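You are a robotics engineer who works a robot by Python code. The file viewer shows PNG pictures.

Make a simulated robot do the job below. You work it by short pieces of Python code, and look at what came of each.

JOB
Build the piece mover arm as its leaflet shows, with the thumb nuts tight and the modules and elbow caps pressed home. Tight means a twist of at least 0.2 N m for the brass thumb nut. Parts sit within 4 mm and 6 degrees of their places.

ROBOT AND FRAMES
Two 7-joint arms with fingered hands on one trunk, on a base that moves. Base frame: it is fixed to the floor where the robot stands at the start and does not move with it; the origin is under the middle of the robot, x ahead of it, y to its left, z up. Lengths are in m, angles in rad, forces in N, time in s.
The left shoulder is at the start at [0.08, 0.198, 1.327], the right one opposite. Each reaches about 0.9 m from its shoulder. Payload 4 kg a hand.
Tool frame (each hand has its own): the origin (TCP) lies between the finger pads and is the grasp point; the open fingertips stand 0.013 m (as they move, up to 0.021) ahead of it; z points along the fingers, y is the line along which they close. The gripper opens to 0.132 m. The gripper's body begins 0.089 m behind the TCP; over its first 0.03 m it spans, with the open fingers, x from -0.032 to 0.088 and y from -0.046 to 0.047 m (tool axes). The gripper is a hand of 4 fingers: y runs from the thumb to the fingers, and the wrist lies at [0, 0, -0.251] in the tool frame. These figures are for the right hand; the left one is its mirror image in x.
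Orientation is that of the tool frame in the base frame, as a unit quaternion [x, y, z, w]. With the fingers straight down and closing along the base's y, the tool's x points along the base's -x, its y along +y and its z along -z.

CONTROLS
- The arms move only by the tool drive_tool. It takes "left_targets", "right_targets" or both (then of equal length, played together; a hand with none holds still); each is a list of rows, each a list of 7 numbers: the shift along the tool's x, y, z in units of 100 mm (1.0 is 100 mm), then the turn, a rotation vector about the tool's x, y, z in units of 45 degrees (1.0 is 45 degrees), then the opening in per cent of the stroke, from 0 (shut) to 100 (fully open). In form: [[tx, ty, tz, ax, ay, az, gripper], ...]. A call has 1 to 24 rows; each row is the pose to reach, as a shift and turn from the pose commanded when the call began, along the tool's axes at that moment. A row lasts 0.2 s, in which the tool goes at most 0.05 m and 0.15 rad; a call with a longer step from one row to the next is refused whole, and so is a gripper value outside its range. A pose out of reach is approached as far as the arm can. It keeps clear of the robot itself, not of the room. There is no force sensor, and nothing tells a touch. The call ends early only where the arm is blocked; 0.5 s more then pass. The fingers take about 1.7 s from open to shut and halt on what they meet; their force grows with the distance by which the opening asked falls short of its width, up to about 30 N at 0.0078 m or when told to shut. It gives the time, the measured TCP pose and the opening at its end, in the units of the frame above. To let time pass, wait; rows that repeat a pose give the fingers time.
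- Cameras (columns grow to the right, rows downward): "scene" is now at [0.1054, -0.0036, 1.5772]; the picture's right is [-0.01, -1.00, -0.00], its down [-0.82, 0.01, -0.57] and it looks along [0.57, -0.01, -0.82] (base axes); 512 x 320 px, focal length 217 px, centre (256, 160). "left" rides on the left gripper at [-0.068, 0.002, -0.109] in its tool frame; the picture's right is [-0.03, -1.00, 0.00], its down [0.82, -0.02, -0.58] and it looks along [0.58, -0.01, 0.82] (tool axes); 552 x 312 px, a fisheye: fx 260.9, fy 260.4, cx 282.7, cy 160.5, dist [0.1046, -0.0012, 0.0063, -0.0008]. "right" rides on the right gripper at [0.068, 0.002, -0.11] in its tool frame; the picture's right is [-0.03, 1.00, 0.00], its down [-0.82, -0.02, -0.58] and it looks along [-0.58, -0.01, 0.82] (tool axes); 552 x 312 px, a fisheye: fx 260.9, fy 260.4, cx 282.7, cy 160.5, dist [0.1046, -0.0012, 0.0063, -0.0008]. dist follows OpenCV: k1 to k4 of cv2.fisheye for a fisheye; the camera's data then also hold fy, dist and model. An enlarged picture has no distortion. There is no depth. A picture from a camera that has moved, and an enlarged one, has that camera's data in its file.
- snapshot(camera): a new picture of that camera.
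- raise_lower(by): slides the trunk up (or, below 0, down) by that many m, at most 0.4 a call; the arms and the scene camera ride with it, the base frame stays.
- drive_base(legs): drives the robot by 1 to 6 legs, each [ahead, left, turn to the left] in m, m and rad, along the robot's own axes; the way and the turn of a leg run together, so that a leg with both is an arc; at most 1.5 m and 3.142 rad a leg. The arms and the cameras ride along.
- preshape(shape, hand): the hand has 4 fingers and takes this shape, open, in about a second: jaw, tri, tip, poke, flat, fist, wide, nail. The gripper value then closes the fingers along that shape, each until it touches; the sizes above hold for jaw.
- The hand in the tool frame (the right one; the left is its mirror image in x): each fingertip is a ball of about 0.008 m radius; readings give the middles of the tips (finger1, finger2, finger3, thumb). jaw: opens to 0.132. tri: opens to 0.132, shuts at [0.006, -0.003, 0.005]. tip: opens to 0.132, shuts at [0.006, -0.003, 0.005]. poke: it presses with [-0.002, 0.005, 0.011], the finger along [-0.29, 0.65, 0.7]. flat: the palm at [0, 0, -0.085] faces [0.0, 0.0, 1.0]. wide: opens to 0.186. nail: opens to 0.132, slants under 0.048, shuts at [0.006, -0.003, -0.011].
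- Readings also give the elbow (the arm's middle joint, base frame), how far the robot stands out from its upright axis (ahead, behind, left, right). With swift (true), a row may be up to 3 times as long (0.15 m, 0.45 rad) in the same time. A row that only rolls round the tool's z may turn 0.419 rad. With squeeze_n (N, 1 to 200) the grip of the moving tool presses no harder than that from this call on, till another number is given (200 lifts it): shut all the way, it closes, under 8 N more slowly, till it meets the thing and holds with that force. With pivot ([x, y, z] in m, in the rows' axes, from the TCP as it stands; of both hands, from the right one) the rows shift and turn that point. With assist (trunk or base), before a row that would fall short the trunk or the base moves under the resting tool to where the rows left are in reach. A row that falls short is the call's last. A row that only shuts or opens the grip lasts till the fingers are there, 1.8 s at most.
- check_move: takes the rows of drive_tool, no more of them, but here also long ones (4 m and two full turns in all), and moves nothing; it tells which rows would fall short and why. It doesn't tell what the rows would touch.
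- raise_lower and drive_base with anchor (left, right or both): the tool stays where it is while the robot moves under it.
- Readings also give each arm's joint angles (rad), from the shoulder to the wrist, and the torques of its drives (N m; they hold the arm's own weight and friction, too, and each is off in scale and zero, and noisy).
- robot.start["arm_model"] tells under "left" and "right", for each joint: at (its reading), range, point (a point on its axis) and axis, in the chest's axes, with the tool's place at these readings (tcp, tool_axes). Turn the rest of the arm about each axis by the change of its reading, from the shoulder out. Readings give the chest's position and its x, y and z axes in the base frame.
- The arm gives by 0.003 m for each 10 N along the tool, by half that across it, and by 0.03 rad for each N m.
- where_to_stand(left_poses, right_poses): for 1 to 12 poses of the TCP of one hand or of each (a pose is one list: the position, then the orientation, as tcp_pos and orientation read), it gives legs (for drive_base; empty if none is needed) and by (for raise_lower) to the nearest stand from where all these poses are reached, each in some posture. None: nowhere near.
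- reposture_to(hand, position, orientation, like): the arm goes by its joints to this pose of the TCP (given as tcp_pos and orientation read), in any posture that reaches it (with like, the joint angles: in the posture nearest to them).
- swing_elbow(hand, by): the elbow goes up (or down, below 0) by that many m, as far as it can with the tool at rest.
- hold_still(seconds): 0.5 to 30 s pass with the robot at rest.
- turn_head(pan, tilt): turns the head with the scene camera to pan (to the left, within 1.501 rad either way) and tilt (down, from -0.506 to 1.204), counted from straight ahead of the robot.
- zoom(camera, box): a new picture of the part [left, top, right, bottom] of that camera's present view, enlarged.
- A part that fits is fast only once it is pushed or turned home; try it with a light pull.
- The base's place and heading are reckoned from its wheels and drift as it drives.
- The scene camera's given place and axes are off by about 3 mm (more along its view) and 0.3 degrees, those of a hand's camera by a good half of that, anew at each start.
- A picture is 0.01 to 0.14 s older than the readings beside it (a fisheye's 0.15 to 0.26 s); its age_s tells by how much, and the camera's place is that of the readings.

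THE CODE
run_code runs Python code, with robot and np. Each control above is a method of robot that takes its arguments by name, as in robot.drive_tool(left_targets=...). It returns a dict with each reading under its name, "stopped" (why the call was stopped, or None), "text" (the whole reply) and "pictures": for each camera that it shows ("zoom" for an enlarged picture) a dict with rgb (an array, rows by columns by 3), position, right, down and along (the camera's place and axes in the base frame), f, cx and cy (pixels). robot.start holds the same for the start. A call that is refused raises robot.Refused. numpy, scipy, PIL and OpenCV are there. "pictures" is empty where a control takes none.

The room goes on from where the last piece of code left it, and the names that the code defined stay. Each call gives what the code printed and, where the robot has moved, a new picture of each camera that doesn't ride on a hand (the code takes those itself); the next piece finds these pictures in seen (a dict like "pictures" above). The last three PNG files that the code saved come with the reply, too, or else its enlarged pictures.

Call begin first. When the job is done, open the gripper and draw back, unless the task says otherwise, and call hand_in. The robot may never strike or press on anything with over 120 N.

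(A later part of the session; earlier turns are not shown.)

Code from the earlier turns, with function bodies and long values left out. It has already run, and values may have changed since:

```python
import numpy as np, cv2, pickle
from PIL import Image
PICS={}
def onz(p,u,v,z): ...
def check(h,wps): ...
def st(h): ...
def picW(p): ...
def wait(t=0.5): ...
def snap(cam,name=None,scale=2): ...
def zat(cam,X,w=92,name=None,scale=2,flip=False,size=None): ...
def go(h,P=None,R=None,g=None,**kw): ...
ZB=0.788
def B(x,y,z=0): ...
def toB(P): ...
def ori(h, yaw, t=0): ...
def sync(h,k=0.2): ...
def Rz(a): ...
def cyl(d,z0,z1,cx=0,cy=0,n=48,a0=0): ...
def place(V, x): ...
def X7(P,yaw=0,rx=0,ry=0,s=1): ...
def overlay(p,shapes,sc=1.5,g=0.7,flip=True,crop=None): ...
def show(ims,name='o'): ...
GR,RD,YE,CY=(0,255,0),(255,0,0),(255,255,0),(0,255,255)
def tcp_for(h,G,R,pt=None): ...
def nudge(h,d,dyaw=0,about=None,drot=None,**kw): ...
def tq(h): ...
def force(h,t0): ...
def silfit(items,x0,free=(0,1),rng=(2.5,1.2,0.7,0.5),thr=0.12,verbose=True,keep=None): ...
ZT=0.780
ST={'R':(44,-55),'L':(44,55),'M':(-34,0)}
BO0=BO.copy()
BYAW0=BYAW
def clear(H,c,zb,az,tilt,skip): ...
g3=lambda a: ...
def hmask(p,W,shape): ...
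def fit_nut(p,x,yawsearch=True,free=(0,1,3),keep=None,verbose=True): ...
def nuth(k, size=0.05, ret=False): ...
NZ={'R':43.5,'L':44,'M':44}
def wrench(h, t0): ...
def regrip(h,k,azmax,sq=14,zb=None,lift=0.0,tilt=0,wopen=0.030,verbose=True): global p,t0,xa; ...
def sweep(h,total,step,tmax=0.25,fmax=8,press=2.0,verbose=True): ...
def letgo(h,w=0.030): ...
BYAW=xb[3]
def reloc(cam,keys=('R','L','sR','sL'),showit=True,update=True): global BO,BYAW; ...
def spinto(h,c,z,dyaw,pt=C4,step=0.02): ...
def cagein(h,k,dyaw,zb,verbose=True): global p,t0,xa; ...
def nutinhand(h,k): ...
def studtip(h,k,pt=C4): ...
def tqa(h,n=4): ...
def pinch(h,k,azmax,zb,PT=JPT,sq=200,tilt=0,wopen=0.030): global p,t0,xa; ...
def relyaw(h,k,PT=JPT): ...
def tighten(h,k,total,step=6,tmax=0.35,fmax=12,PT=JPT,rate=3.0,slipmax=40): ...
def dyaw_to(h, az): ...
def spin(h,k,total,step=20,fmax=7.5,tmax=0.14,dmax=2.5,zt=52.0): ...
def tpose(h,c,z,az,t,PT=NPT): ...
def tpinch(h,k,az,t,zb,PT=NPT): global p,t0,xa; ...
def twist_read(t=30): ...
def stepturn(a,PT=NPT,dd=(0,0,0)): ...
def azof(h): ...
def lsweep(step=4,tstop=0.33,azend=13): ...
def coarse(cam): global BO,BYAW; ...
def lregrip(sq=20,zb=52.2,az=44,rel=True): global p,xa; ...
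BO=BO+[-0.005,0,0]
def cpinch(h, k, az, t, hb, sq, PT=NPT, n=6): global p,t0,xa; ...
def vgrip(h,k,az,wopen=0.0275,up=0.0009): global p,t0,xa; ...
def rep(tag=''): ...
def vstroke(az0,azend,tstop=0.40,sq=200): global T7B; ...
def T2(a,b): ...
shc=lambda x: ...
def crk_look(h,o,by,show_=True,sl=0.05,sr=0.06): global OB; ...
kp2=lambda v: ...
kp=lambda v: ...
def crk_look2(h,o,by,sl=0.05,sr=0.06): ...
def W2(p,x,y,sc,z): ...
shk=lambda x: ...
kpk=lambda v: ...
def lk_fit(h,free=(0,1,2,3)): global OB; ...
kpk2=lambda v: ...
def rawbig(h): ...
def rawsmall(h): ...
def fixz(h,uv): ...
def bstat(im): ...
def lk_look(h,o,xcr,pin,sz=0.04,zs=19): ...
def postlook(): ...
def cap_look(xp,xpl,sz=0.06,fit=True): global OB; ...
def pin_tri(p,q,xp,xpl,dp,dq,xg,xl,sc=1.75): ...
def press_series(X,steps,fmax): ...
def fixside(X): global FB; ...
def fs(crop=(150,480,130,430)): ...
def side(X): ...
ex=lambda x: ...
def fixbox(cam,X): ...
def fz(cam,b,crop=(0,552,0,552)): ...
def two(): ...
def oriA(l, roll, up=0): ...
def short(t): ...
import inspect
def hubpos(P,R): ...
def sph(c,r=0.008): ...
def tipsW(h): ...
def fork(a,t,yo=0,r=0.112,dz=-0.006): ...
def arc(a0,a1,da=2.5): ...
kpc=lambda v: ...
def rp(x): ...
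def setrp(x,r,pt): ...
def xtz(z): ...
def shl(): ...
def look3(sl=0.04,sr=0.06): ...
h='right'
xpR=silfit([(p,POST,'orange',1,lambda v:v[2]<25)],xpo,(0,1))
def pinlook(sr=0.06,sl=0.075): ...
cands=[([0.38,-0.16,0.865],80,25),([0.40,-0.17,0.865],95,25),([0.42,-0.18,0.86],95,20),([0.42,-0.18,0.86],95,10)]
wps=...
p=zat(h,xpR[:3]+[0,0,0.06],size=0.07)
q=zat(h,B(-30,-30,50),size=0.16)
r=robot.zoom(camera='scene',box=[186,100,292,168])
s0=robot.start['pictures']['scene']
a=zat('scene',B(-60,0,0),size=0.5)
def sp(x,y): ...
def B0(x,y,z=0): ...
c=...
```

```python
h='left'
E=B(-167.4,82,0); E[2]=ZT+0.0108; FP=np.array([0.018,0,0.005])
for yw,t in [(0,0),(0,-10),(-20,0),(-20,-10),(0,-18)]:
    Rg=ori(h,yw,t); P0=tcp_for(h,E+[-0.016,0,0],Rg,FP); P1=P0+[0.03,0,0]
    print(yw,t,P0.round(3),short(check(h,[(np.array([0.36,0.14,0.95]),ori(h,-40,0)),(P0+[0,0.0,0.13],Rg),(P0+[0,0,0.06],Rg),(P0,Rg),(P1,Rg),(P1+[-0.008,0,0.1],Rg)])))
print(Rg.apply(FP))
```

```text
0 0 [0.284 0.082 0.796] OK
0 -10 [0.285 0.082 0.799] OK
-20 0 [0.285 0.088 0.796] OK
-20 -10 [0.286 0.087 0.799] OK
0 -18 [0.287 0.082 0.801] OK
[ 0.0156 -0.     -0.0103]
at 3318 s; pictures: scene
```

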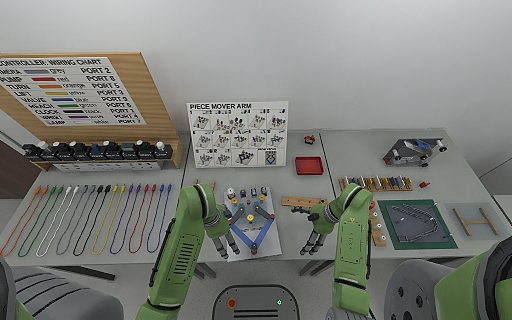

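```python
E[2]=ZT+0.0117; Rg=ori(h,0,-5); P0=tcp_for(h,E+[-0.016,0,0],Rg,FP)
go(h,[0.36,0.14,0.95],ori(h,-40,0),g=0,step=0.02,squeeze_n=10); go(h,P0+[0,0,0.13],Rg,g=0,step=0.015); wait(1.0); go(h,P0+[0,0,0.03],Rg,step=0.012); wait(); sync(h,0.7); go(h,P0,Rg,step=0.005); wait(); st(h)
print(tipsW(h).round(4))
p=zat('left',E,size=0.1); q=zat('right',E,size=0.1)
show([overlay(p,[],1.7),overlay(q,[],1.7)],'o')
```

```text
left t=3327.1 [0.2855 0.0808 0.7968] z [-0.0871 -0.0075 -0.9962] yaw 179.9 w 0.0001 q [-0.618 -0.538  0.225  1.899  2.515  2.032  1.51 ]
[[0.2663 0.0767 0.7934]
 [0.3032 0.0761 0.79  ]
 [0.3023 0.0868 0.7903]
 [0.2665 0.088  0.7933]]
at 3327 s; pictures: scene, o.png
```

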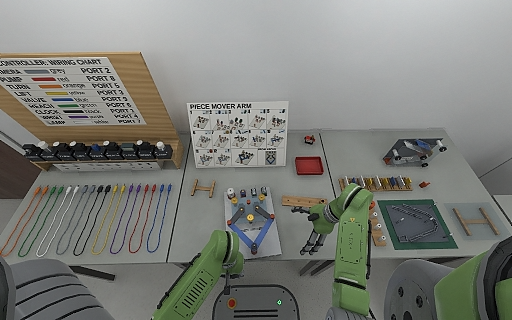

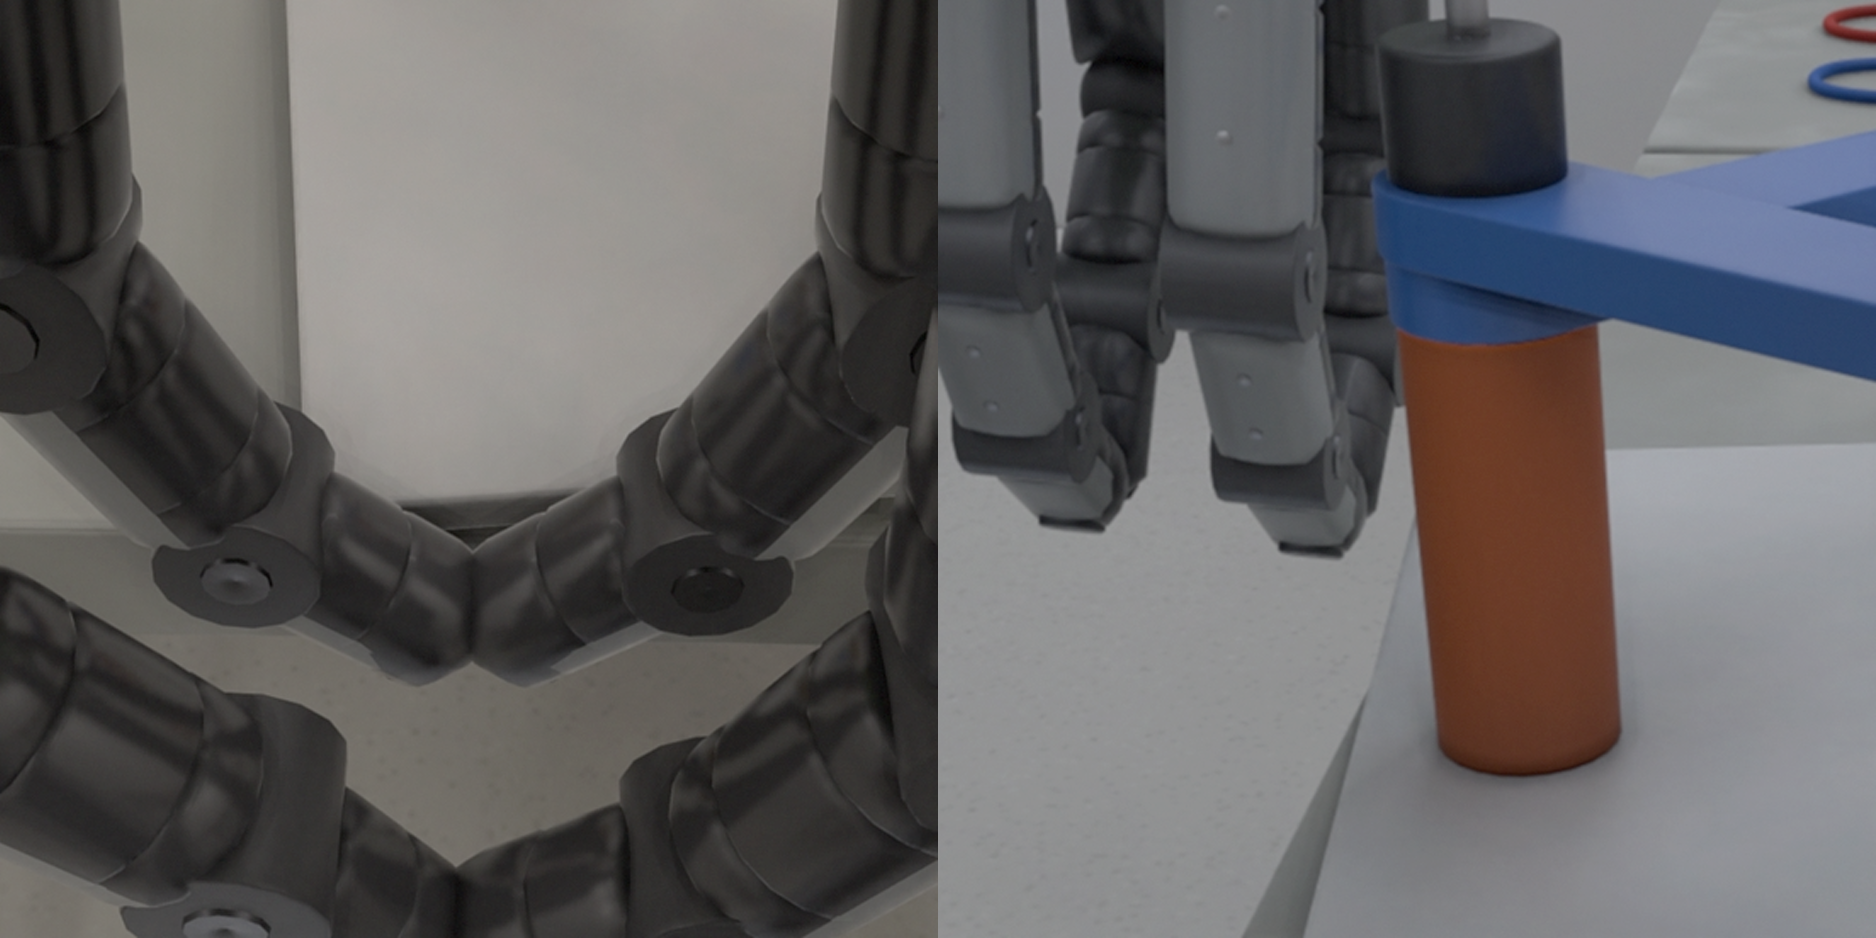

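```python
nudge(h,[0,0,0.002],step=0.002); wait(); t0=tq(h)
def board_now(cam='scene'):
    a=zat('scene',B(20,0,45),size=0.2)
    items=[(a,cyl(25.1,NZ[k]+3.2,NZ[k]+11.4,*ST[k]),'gold2') for k in 'RLM']
    return a,items
a0,it=board_now(); xb0=silfit(it,X7(BO,BYAW),(0,1,3),rng=(4,2,1,0.7))
for i in range(7):
    nudge(h,[0.003,0,0],step=0.0015); wait(); F=force(h,t0); print(i,tipsW(h)[1:3].mean(0).round(4),F.round(1))
    if np.linalg.norm(F)>13: break
a1,it=board_now(); g0=xb0.copy(); g0[:2]+=[0.007,-0.003]; g0[3]-=1.3
xb1=silfit(it,g0,(0,1,3),rng=(6,4,2,1,0.7)); print('moved',((xb1-xb0)[:2]*1000).round(1),(xb1-xb0)[3].round(1))
p=zat('left',E+[0.01,0,0],size=0.1)
show([overlay(p,[],1.3),overlay(a1,[(place(V,xb1),GR) for _,V,_ in it],2.2,flip=False)],'o')
```

```text
fit [495.   22.3 788. ] ang [6.6 0.  0. ] s 1.000 d [0.9 3.  0. ] n 165/314 med 0.15
0 [0.3045 0.0812 0.7923] [ 0.1 -0.4 -0. ]
1 [0.3077 0.0807 0.792 ] [ 0.3 -0.3  0.2]
2 [0.3093 0.0799 0.792 ] [ 3.  -0.2 -0.2]
3 [0.3113 0.0812 0.7926] [ 9.1  0.7 -1.8]
4 [0.3126 0.0811 0.7917] [12.7 -0.7 -4.1]
fit [496.2  22.1 788. ] ang [6.4 0.  0. ] s 1.000 d [-5.8  2.8  0. ] n 172/316 med 0.15
moved [ 1.2 -0.2] -0.3
at 3334 s; pictures: scene, o.png
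```

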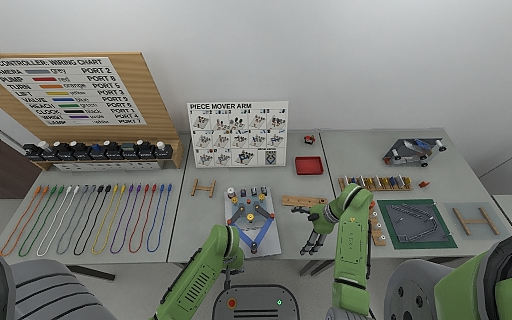

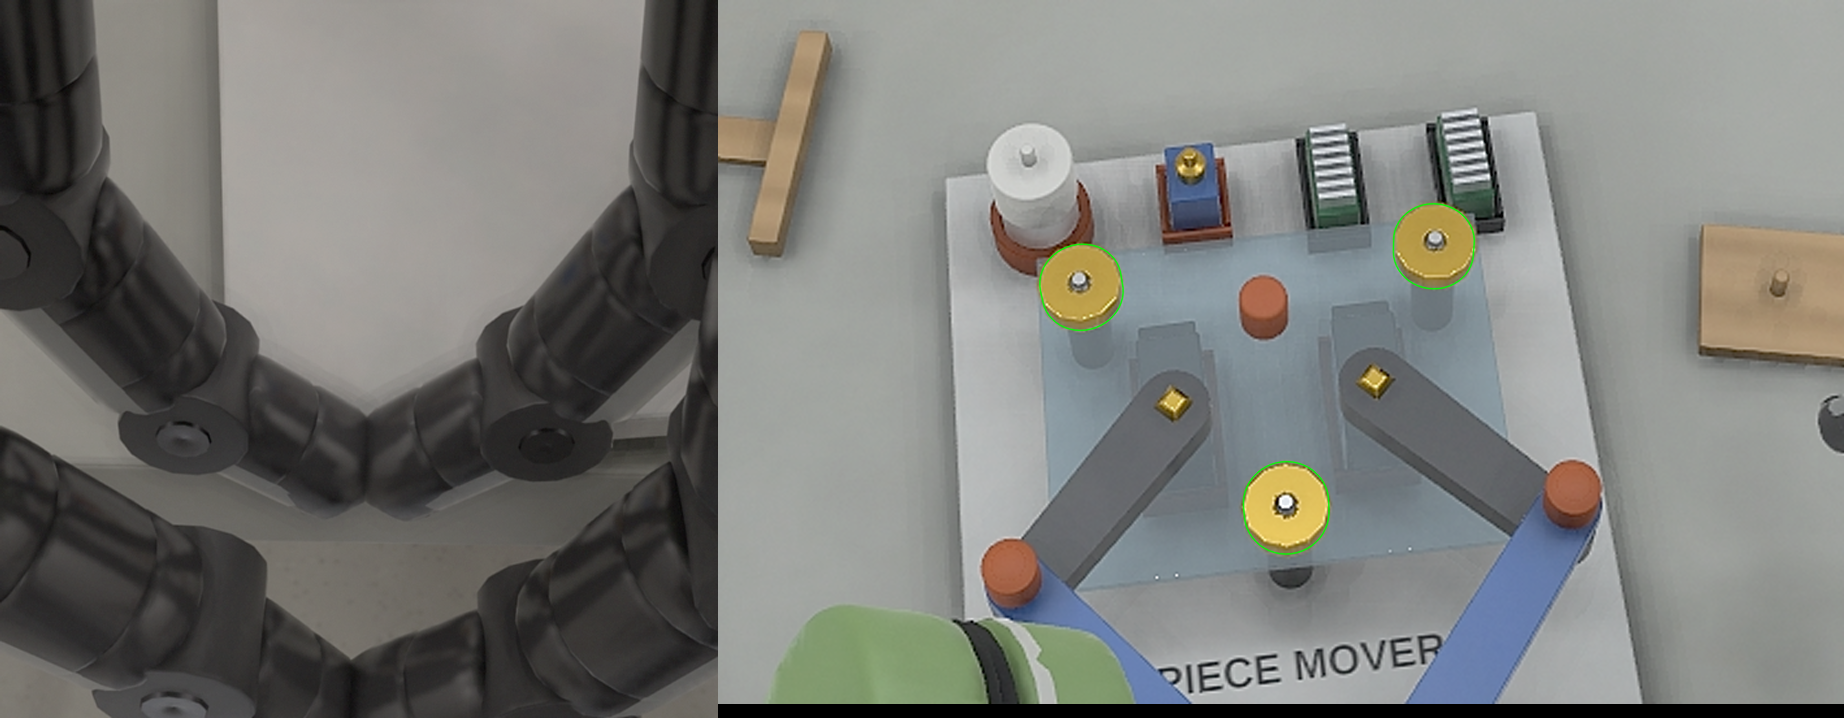

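```python
for i in range(6):
    nudge(h,[0.003,0,0],step=0.0015); wait(); F=force(h,t0); print(i,tipsW(h)[1:3].mean(0).round(4),F.round(1))
    if np.linalg.norm(F)>20: break
a1,it=board_now(); g0=xb1.copy(); g0[:2]+=np.array([0.0022,-0.001])*(i+1); g0[3]-=0.45*(i+1)
xb1=silfit(it,g0,(0,1,3),rng=(6,4,2,1,0.7)); print('moved',((xb1-xb0)[:2]*1000).round(1),(xb1-xb0)[3].round(1),'wanted',((BO0-BO)[:2]*1000+[1.2,1.3]).round(1),BYAW0-BYAW)
p=zat('left',E+[0.02,0,0],size=0.1)
show([overlay(p,[],1.3),overlay(a1,[(place(V,xb1),GR) for _,V,_ in it],2.2,flip=False)],'o')
```

```text
0 [0.3147 0.0808 0.7943] [12.7 -1.1 -5.1]
1 [0.3183 0.0825 0.7937] [14.6 -3.  -8.3]
2 [0.321  0.0822 0.7955] [14.9 -3.1 -9. ]
3 [0.3244 0.0829 0.7957] [13.2 -2.8 -6.4]
4 [0.3256 0.0827 0.7961] [14.3 -2.3 -7.5]
5 [0.33   0.0819 0.7956] [12.9 -3.4 -5.6]
fit [509.1  18.7 788. ] ang [4. 0. 0.] s 1.000 d [-0.3  2.6  0. ] n 175/316 med 0.14
moved [14.1 -3.7] -2.7 wanted [ 17.4 -11.4] -3.9779708520249097
at 3341 s; pictures: scene, o.png
```

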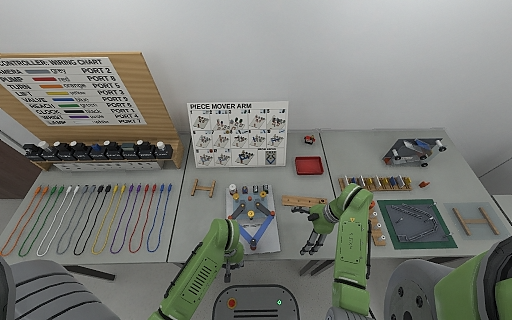

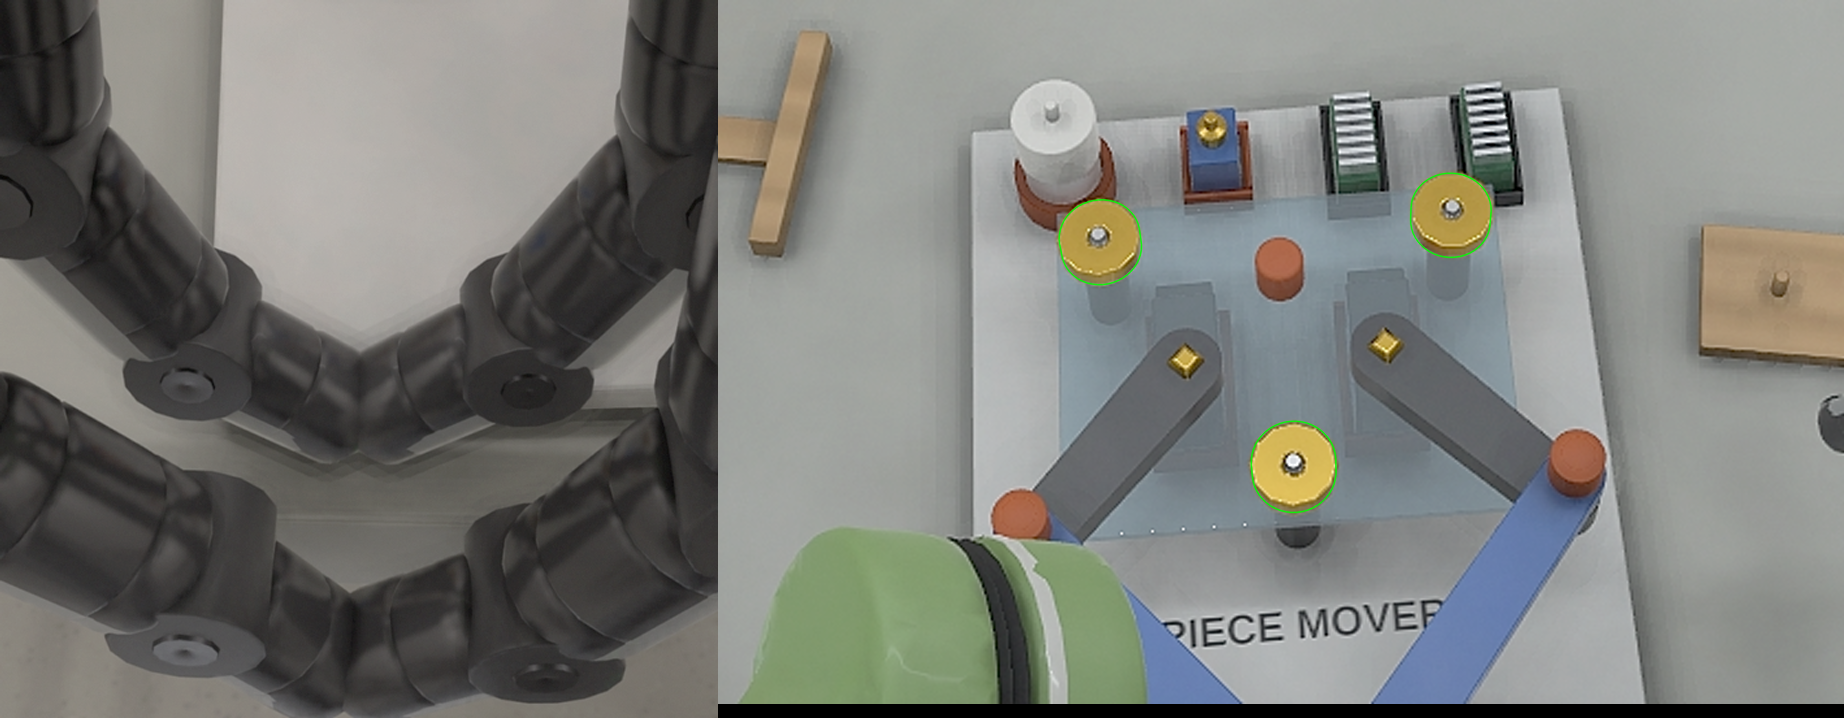

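```python
nudge(h,[-0.018,0,0.002],step=0.003); wait(); nudge(h,[0,0.005,0.13],step=0.015); wait()
wl=[(np.array([0.37,0.17,0.96]),ori('left',-40,0)),(np.array([0.54,0.22,0.95]),ori('left',-80,10)),(np.array([0.56,0.215,0.875]),ori('left',-85,15))]
c=short(check('left',wl)); print(c)
if c=='OK':
    for w in wl: go('left',*w,g=100,step=0.02)
wr=[(np.array([0.42,-0.18,0.93]),ori('right',95,15)),(np.array([0.58,-0.18,0.93]),ori('right',90,15)),(np.array([0.60,-0.165,0.865]),ori('right',90,15))]
c=short(check('right',wr)); print(c)
if c=='OK':
    for w in wr: go('right',*w,step=0.02)
wait(); BO=BO+np.r_[(xb1-xb0)[:2],0]+[-0.0012,-0.0013,0]; BYAW=BYAW+(xb1-xb0)[3]
p=zat('left',B(55,50,30),size=0.15); q=zat('right',B(70,-45,25),size=0.14)
show([overlay(p,[],1.7),overlay(q,[],1.7)],'o')
```

```text
OK
OK
at 3357 s; pictures: scene, o.png
```

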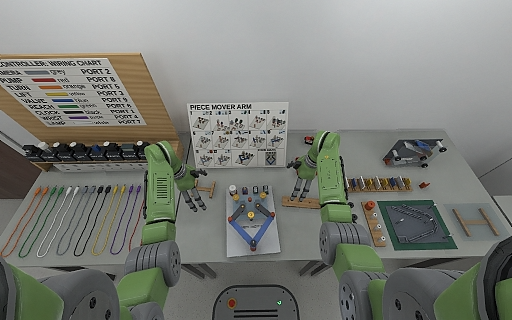

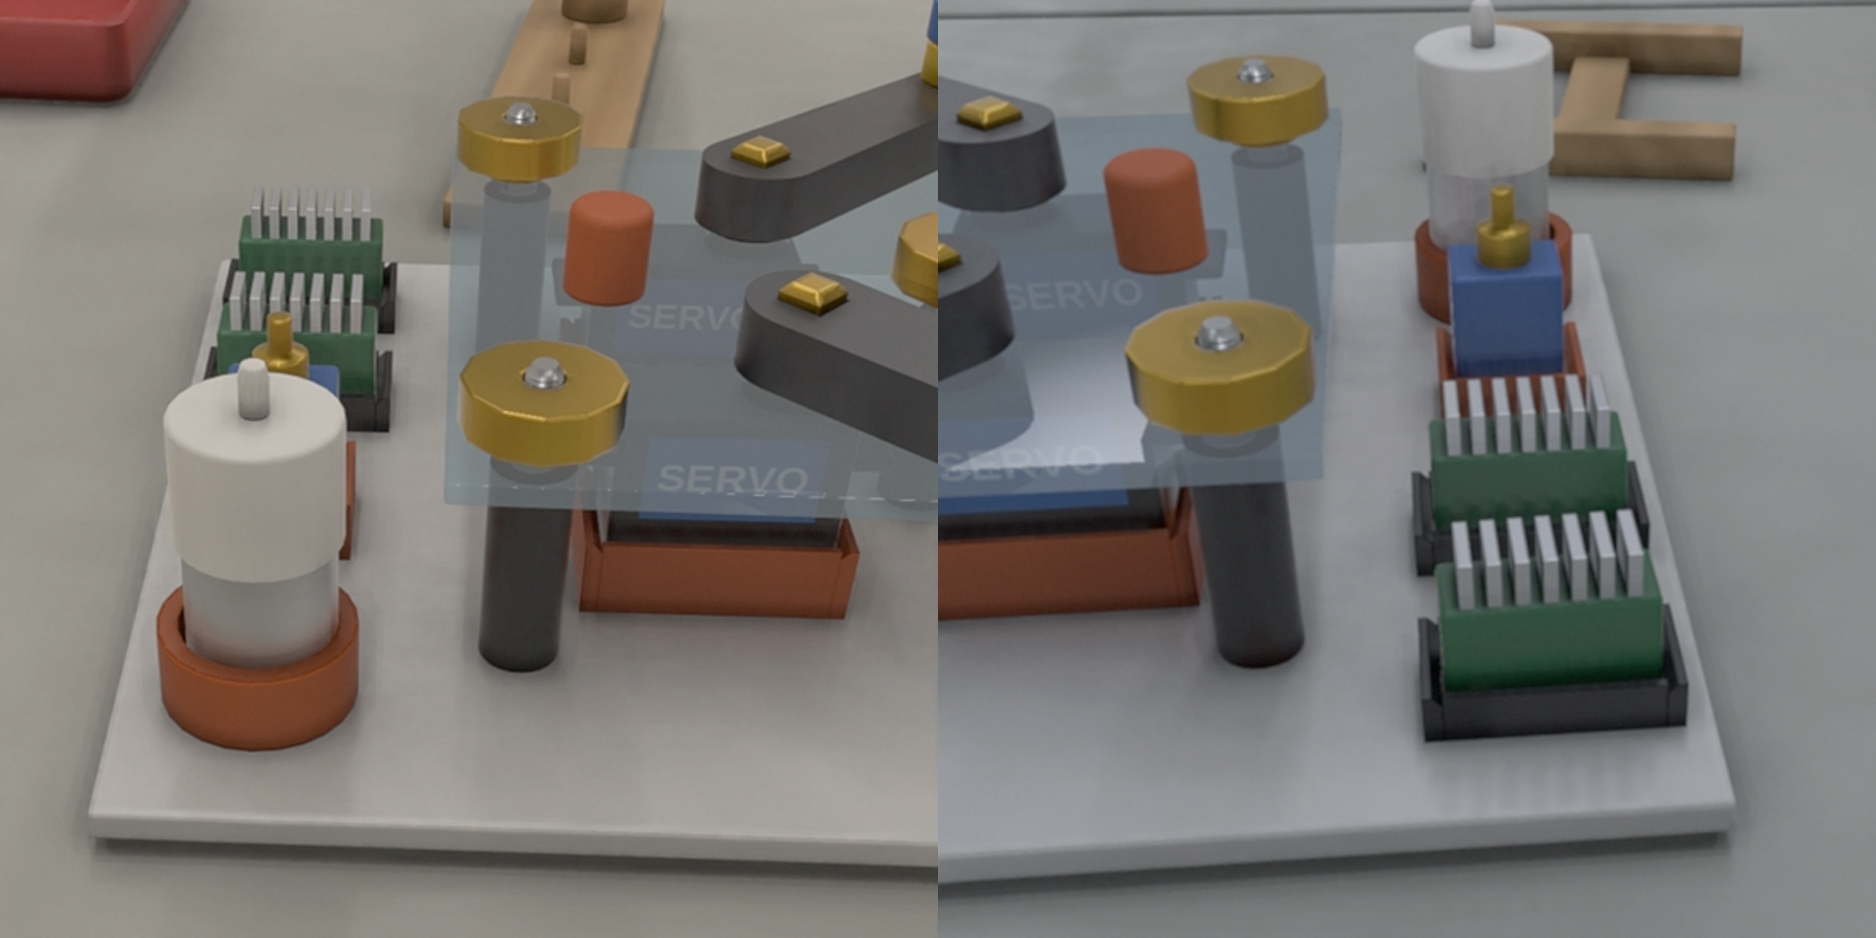

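```python
for k,wps in dict(left=[(np.array([0.54,0.22,0.98]),ori('left',-80,10)),(np.array([0.46,0.26,1.02]),ori('left',-60,5))],right=[(np.array([0.58,-0.18,0.97]),ori('right',85,10)),(np.array([0.48,-0.25,1.02]),ori('right',60,5))]).items():
    c=short(check(k,wps)); print(k,c)
    for w in (wps if c=='OK' else wps[:1]): go(k,*w,g=100,step=0.02)
wait(2.0); st('left'); st('right')
a=zat('scene',B(-20,0,30),size=0.55); Image.fromarray(overlay(a,[],3,flip=False)).save('s.png')
snap('scene','sc',3)
```

```text
left OK
right OK
left t=3365.8 [0.4594 0.2597 1.0192] z [ 0.0448 -0.0713 -0.9964] yaw 119.9 w 0.1321 q [ 0.248 -0.679  1.374  1.356  2.061  2.728 -0.859]
right t=3365.8 [ 0.4828 -0.2497  1.0185] z [ 0.0421  0.0763 -0.9962] yaw 60.0 w 0.1319 q [ 0.22  -0.513  1.234  1.368  1.943  2.861 -0.946]
at 3366 s; pictures: scene, s.png, sc.png
```

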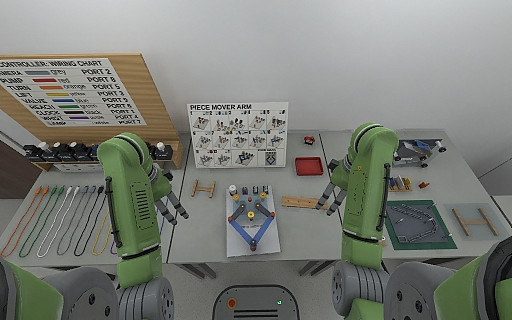

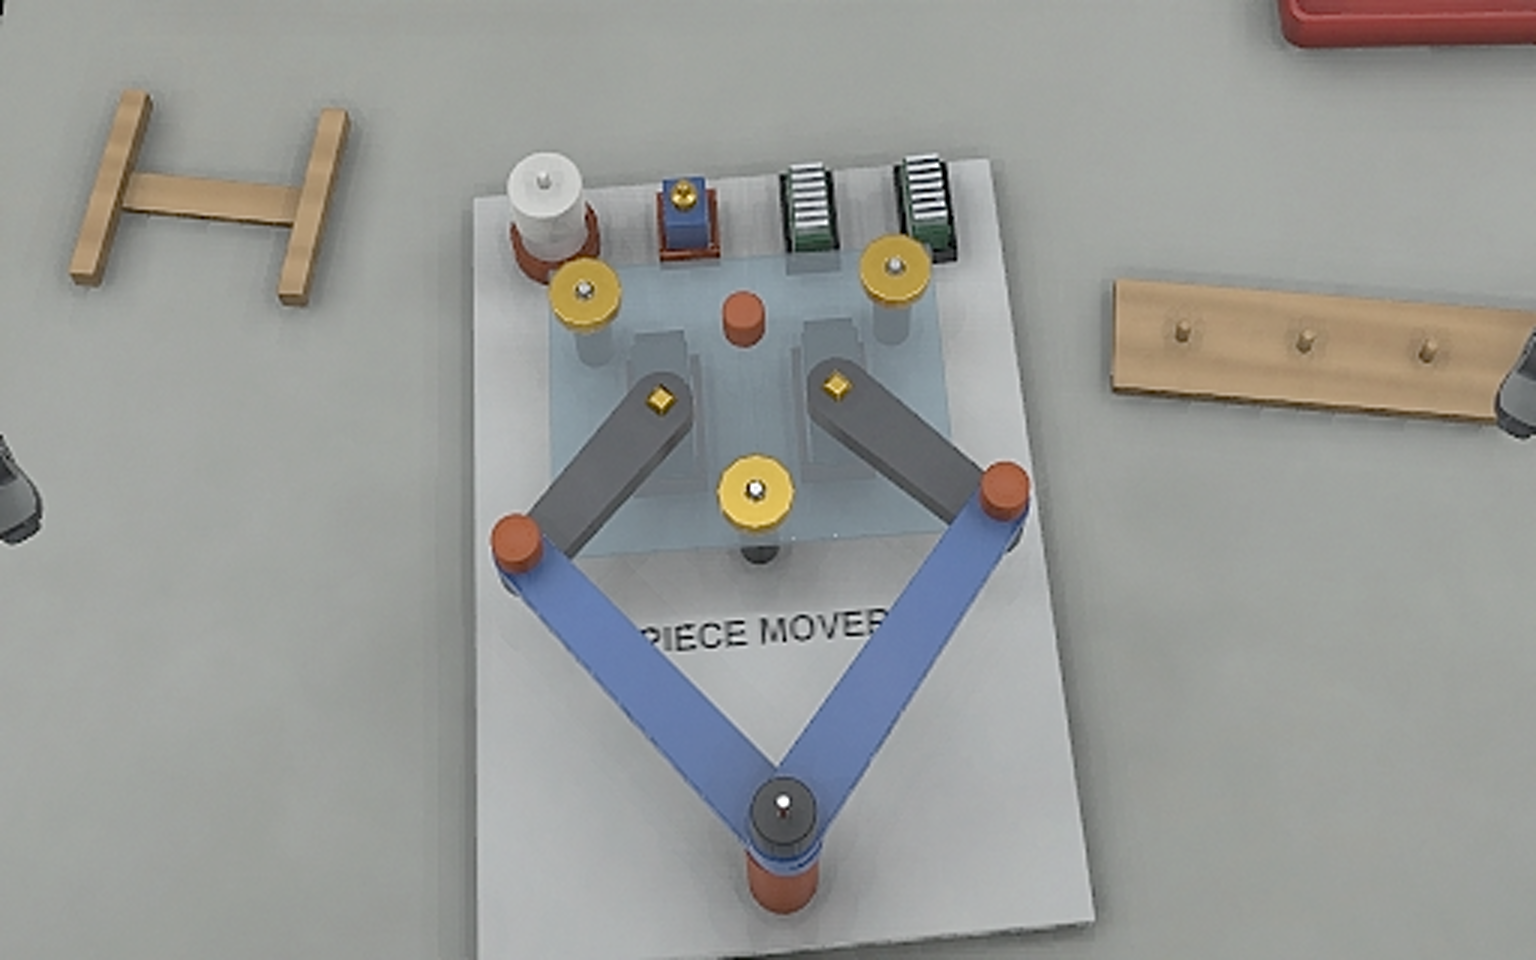

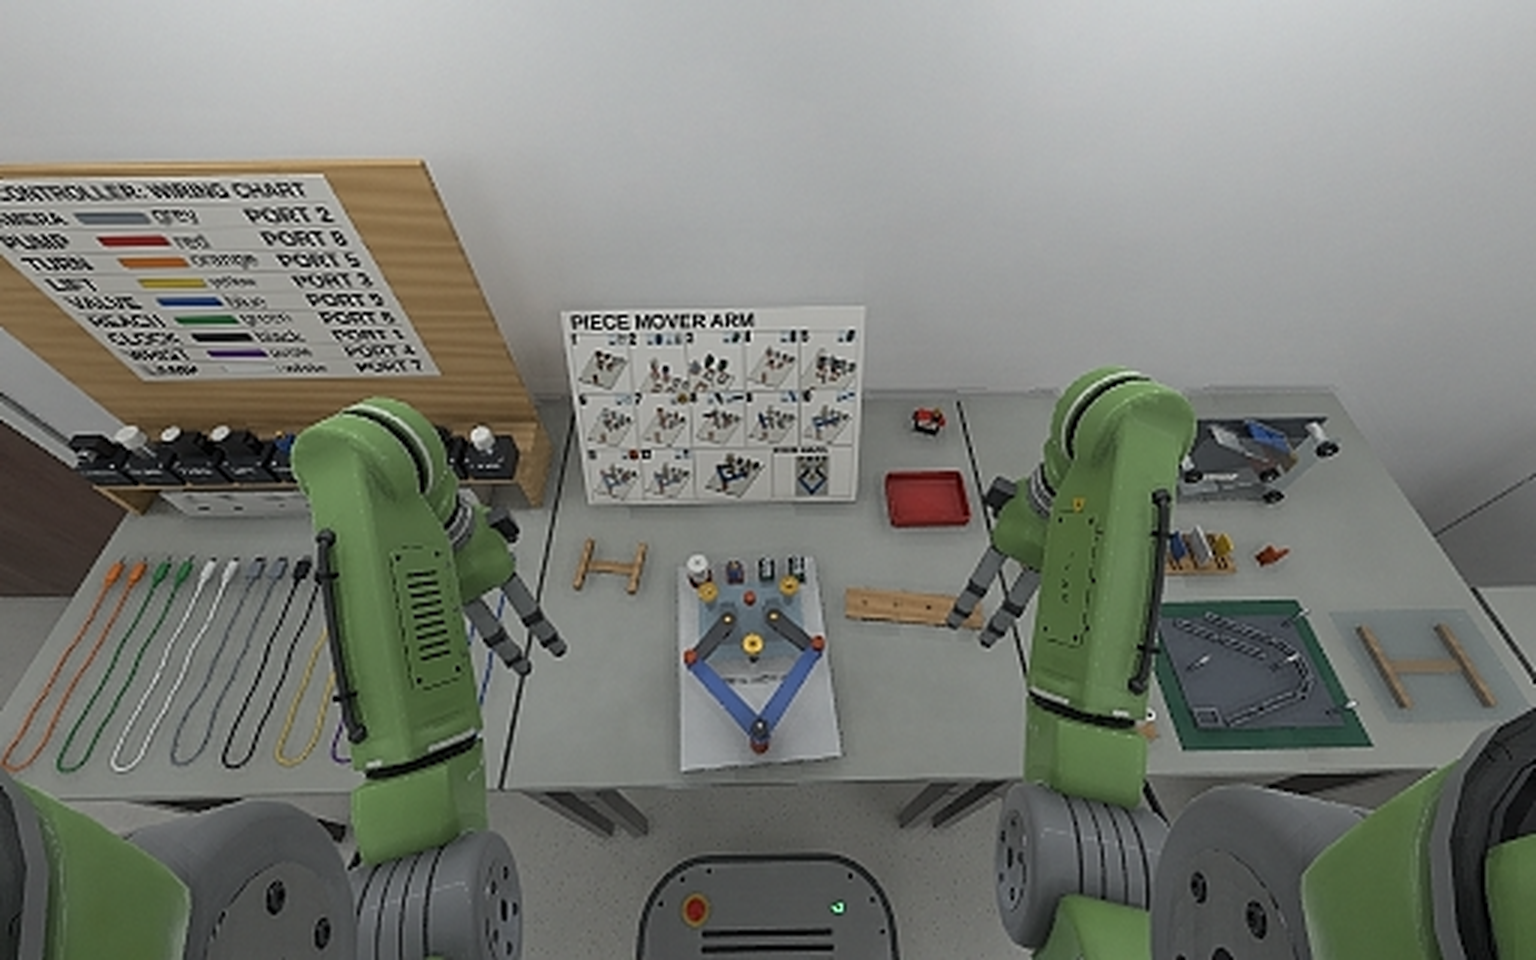

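Request:
hand_in()

```text
Handed in.
```

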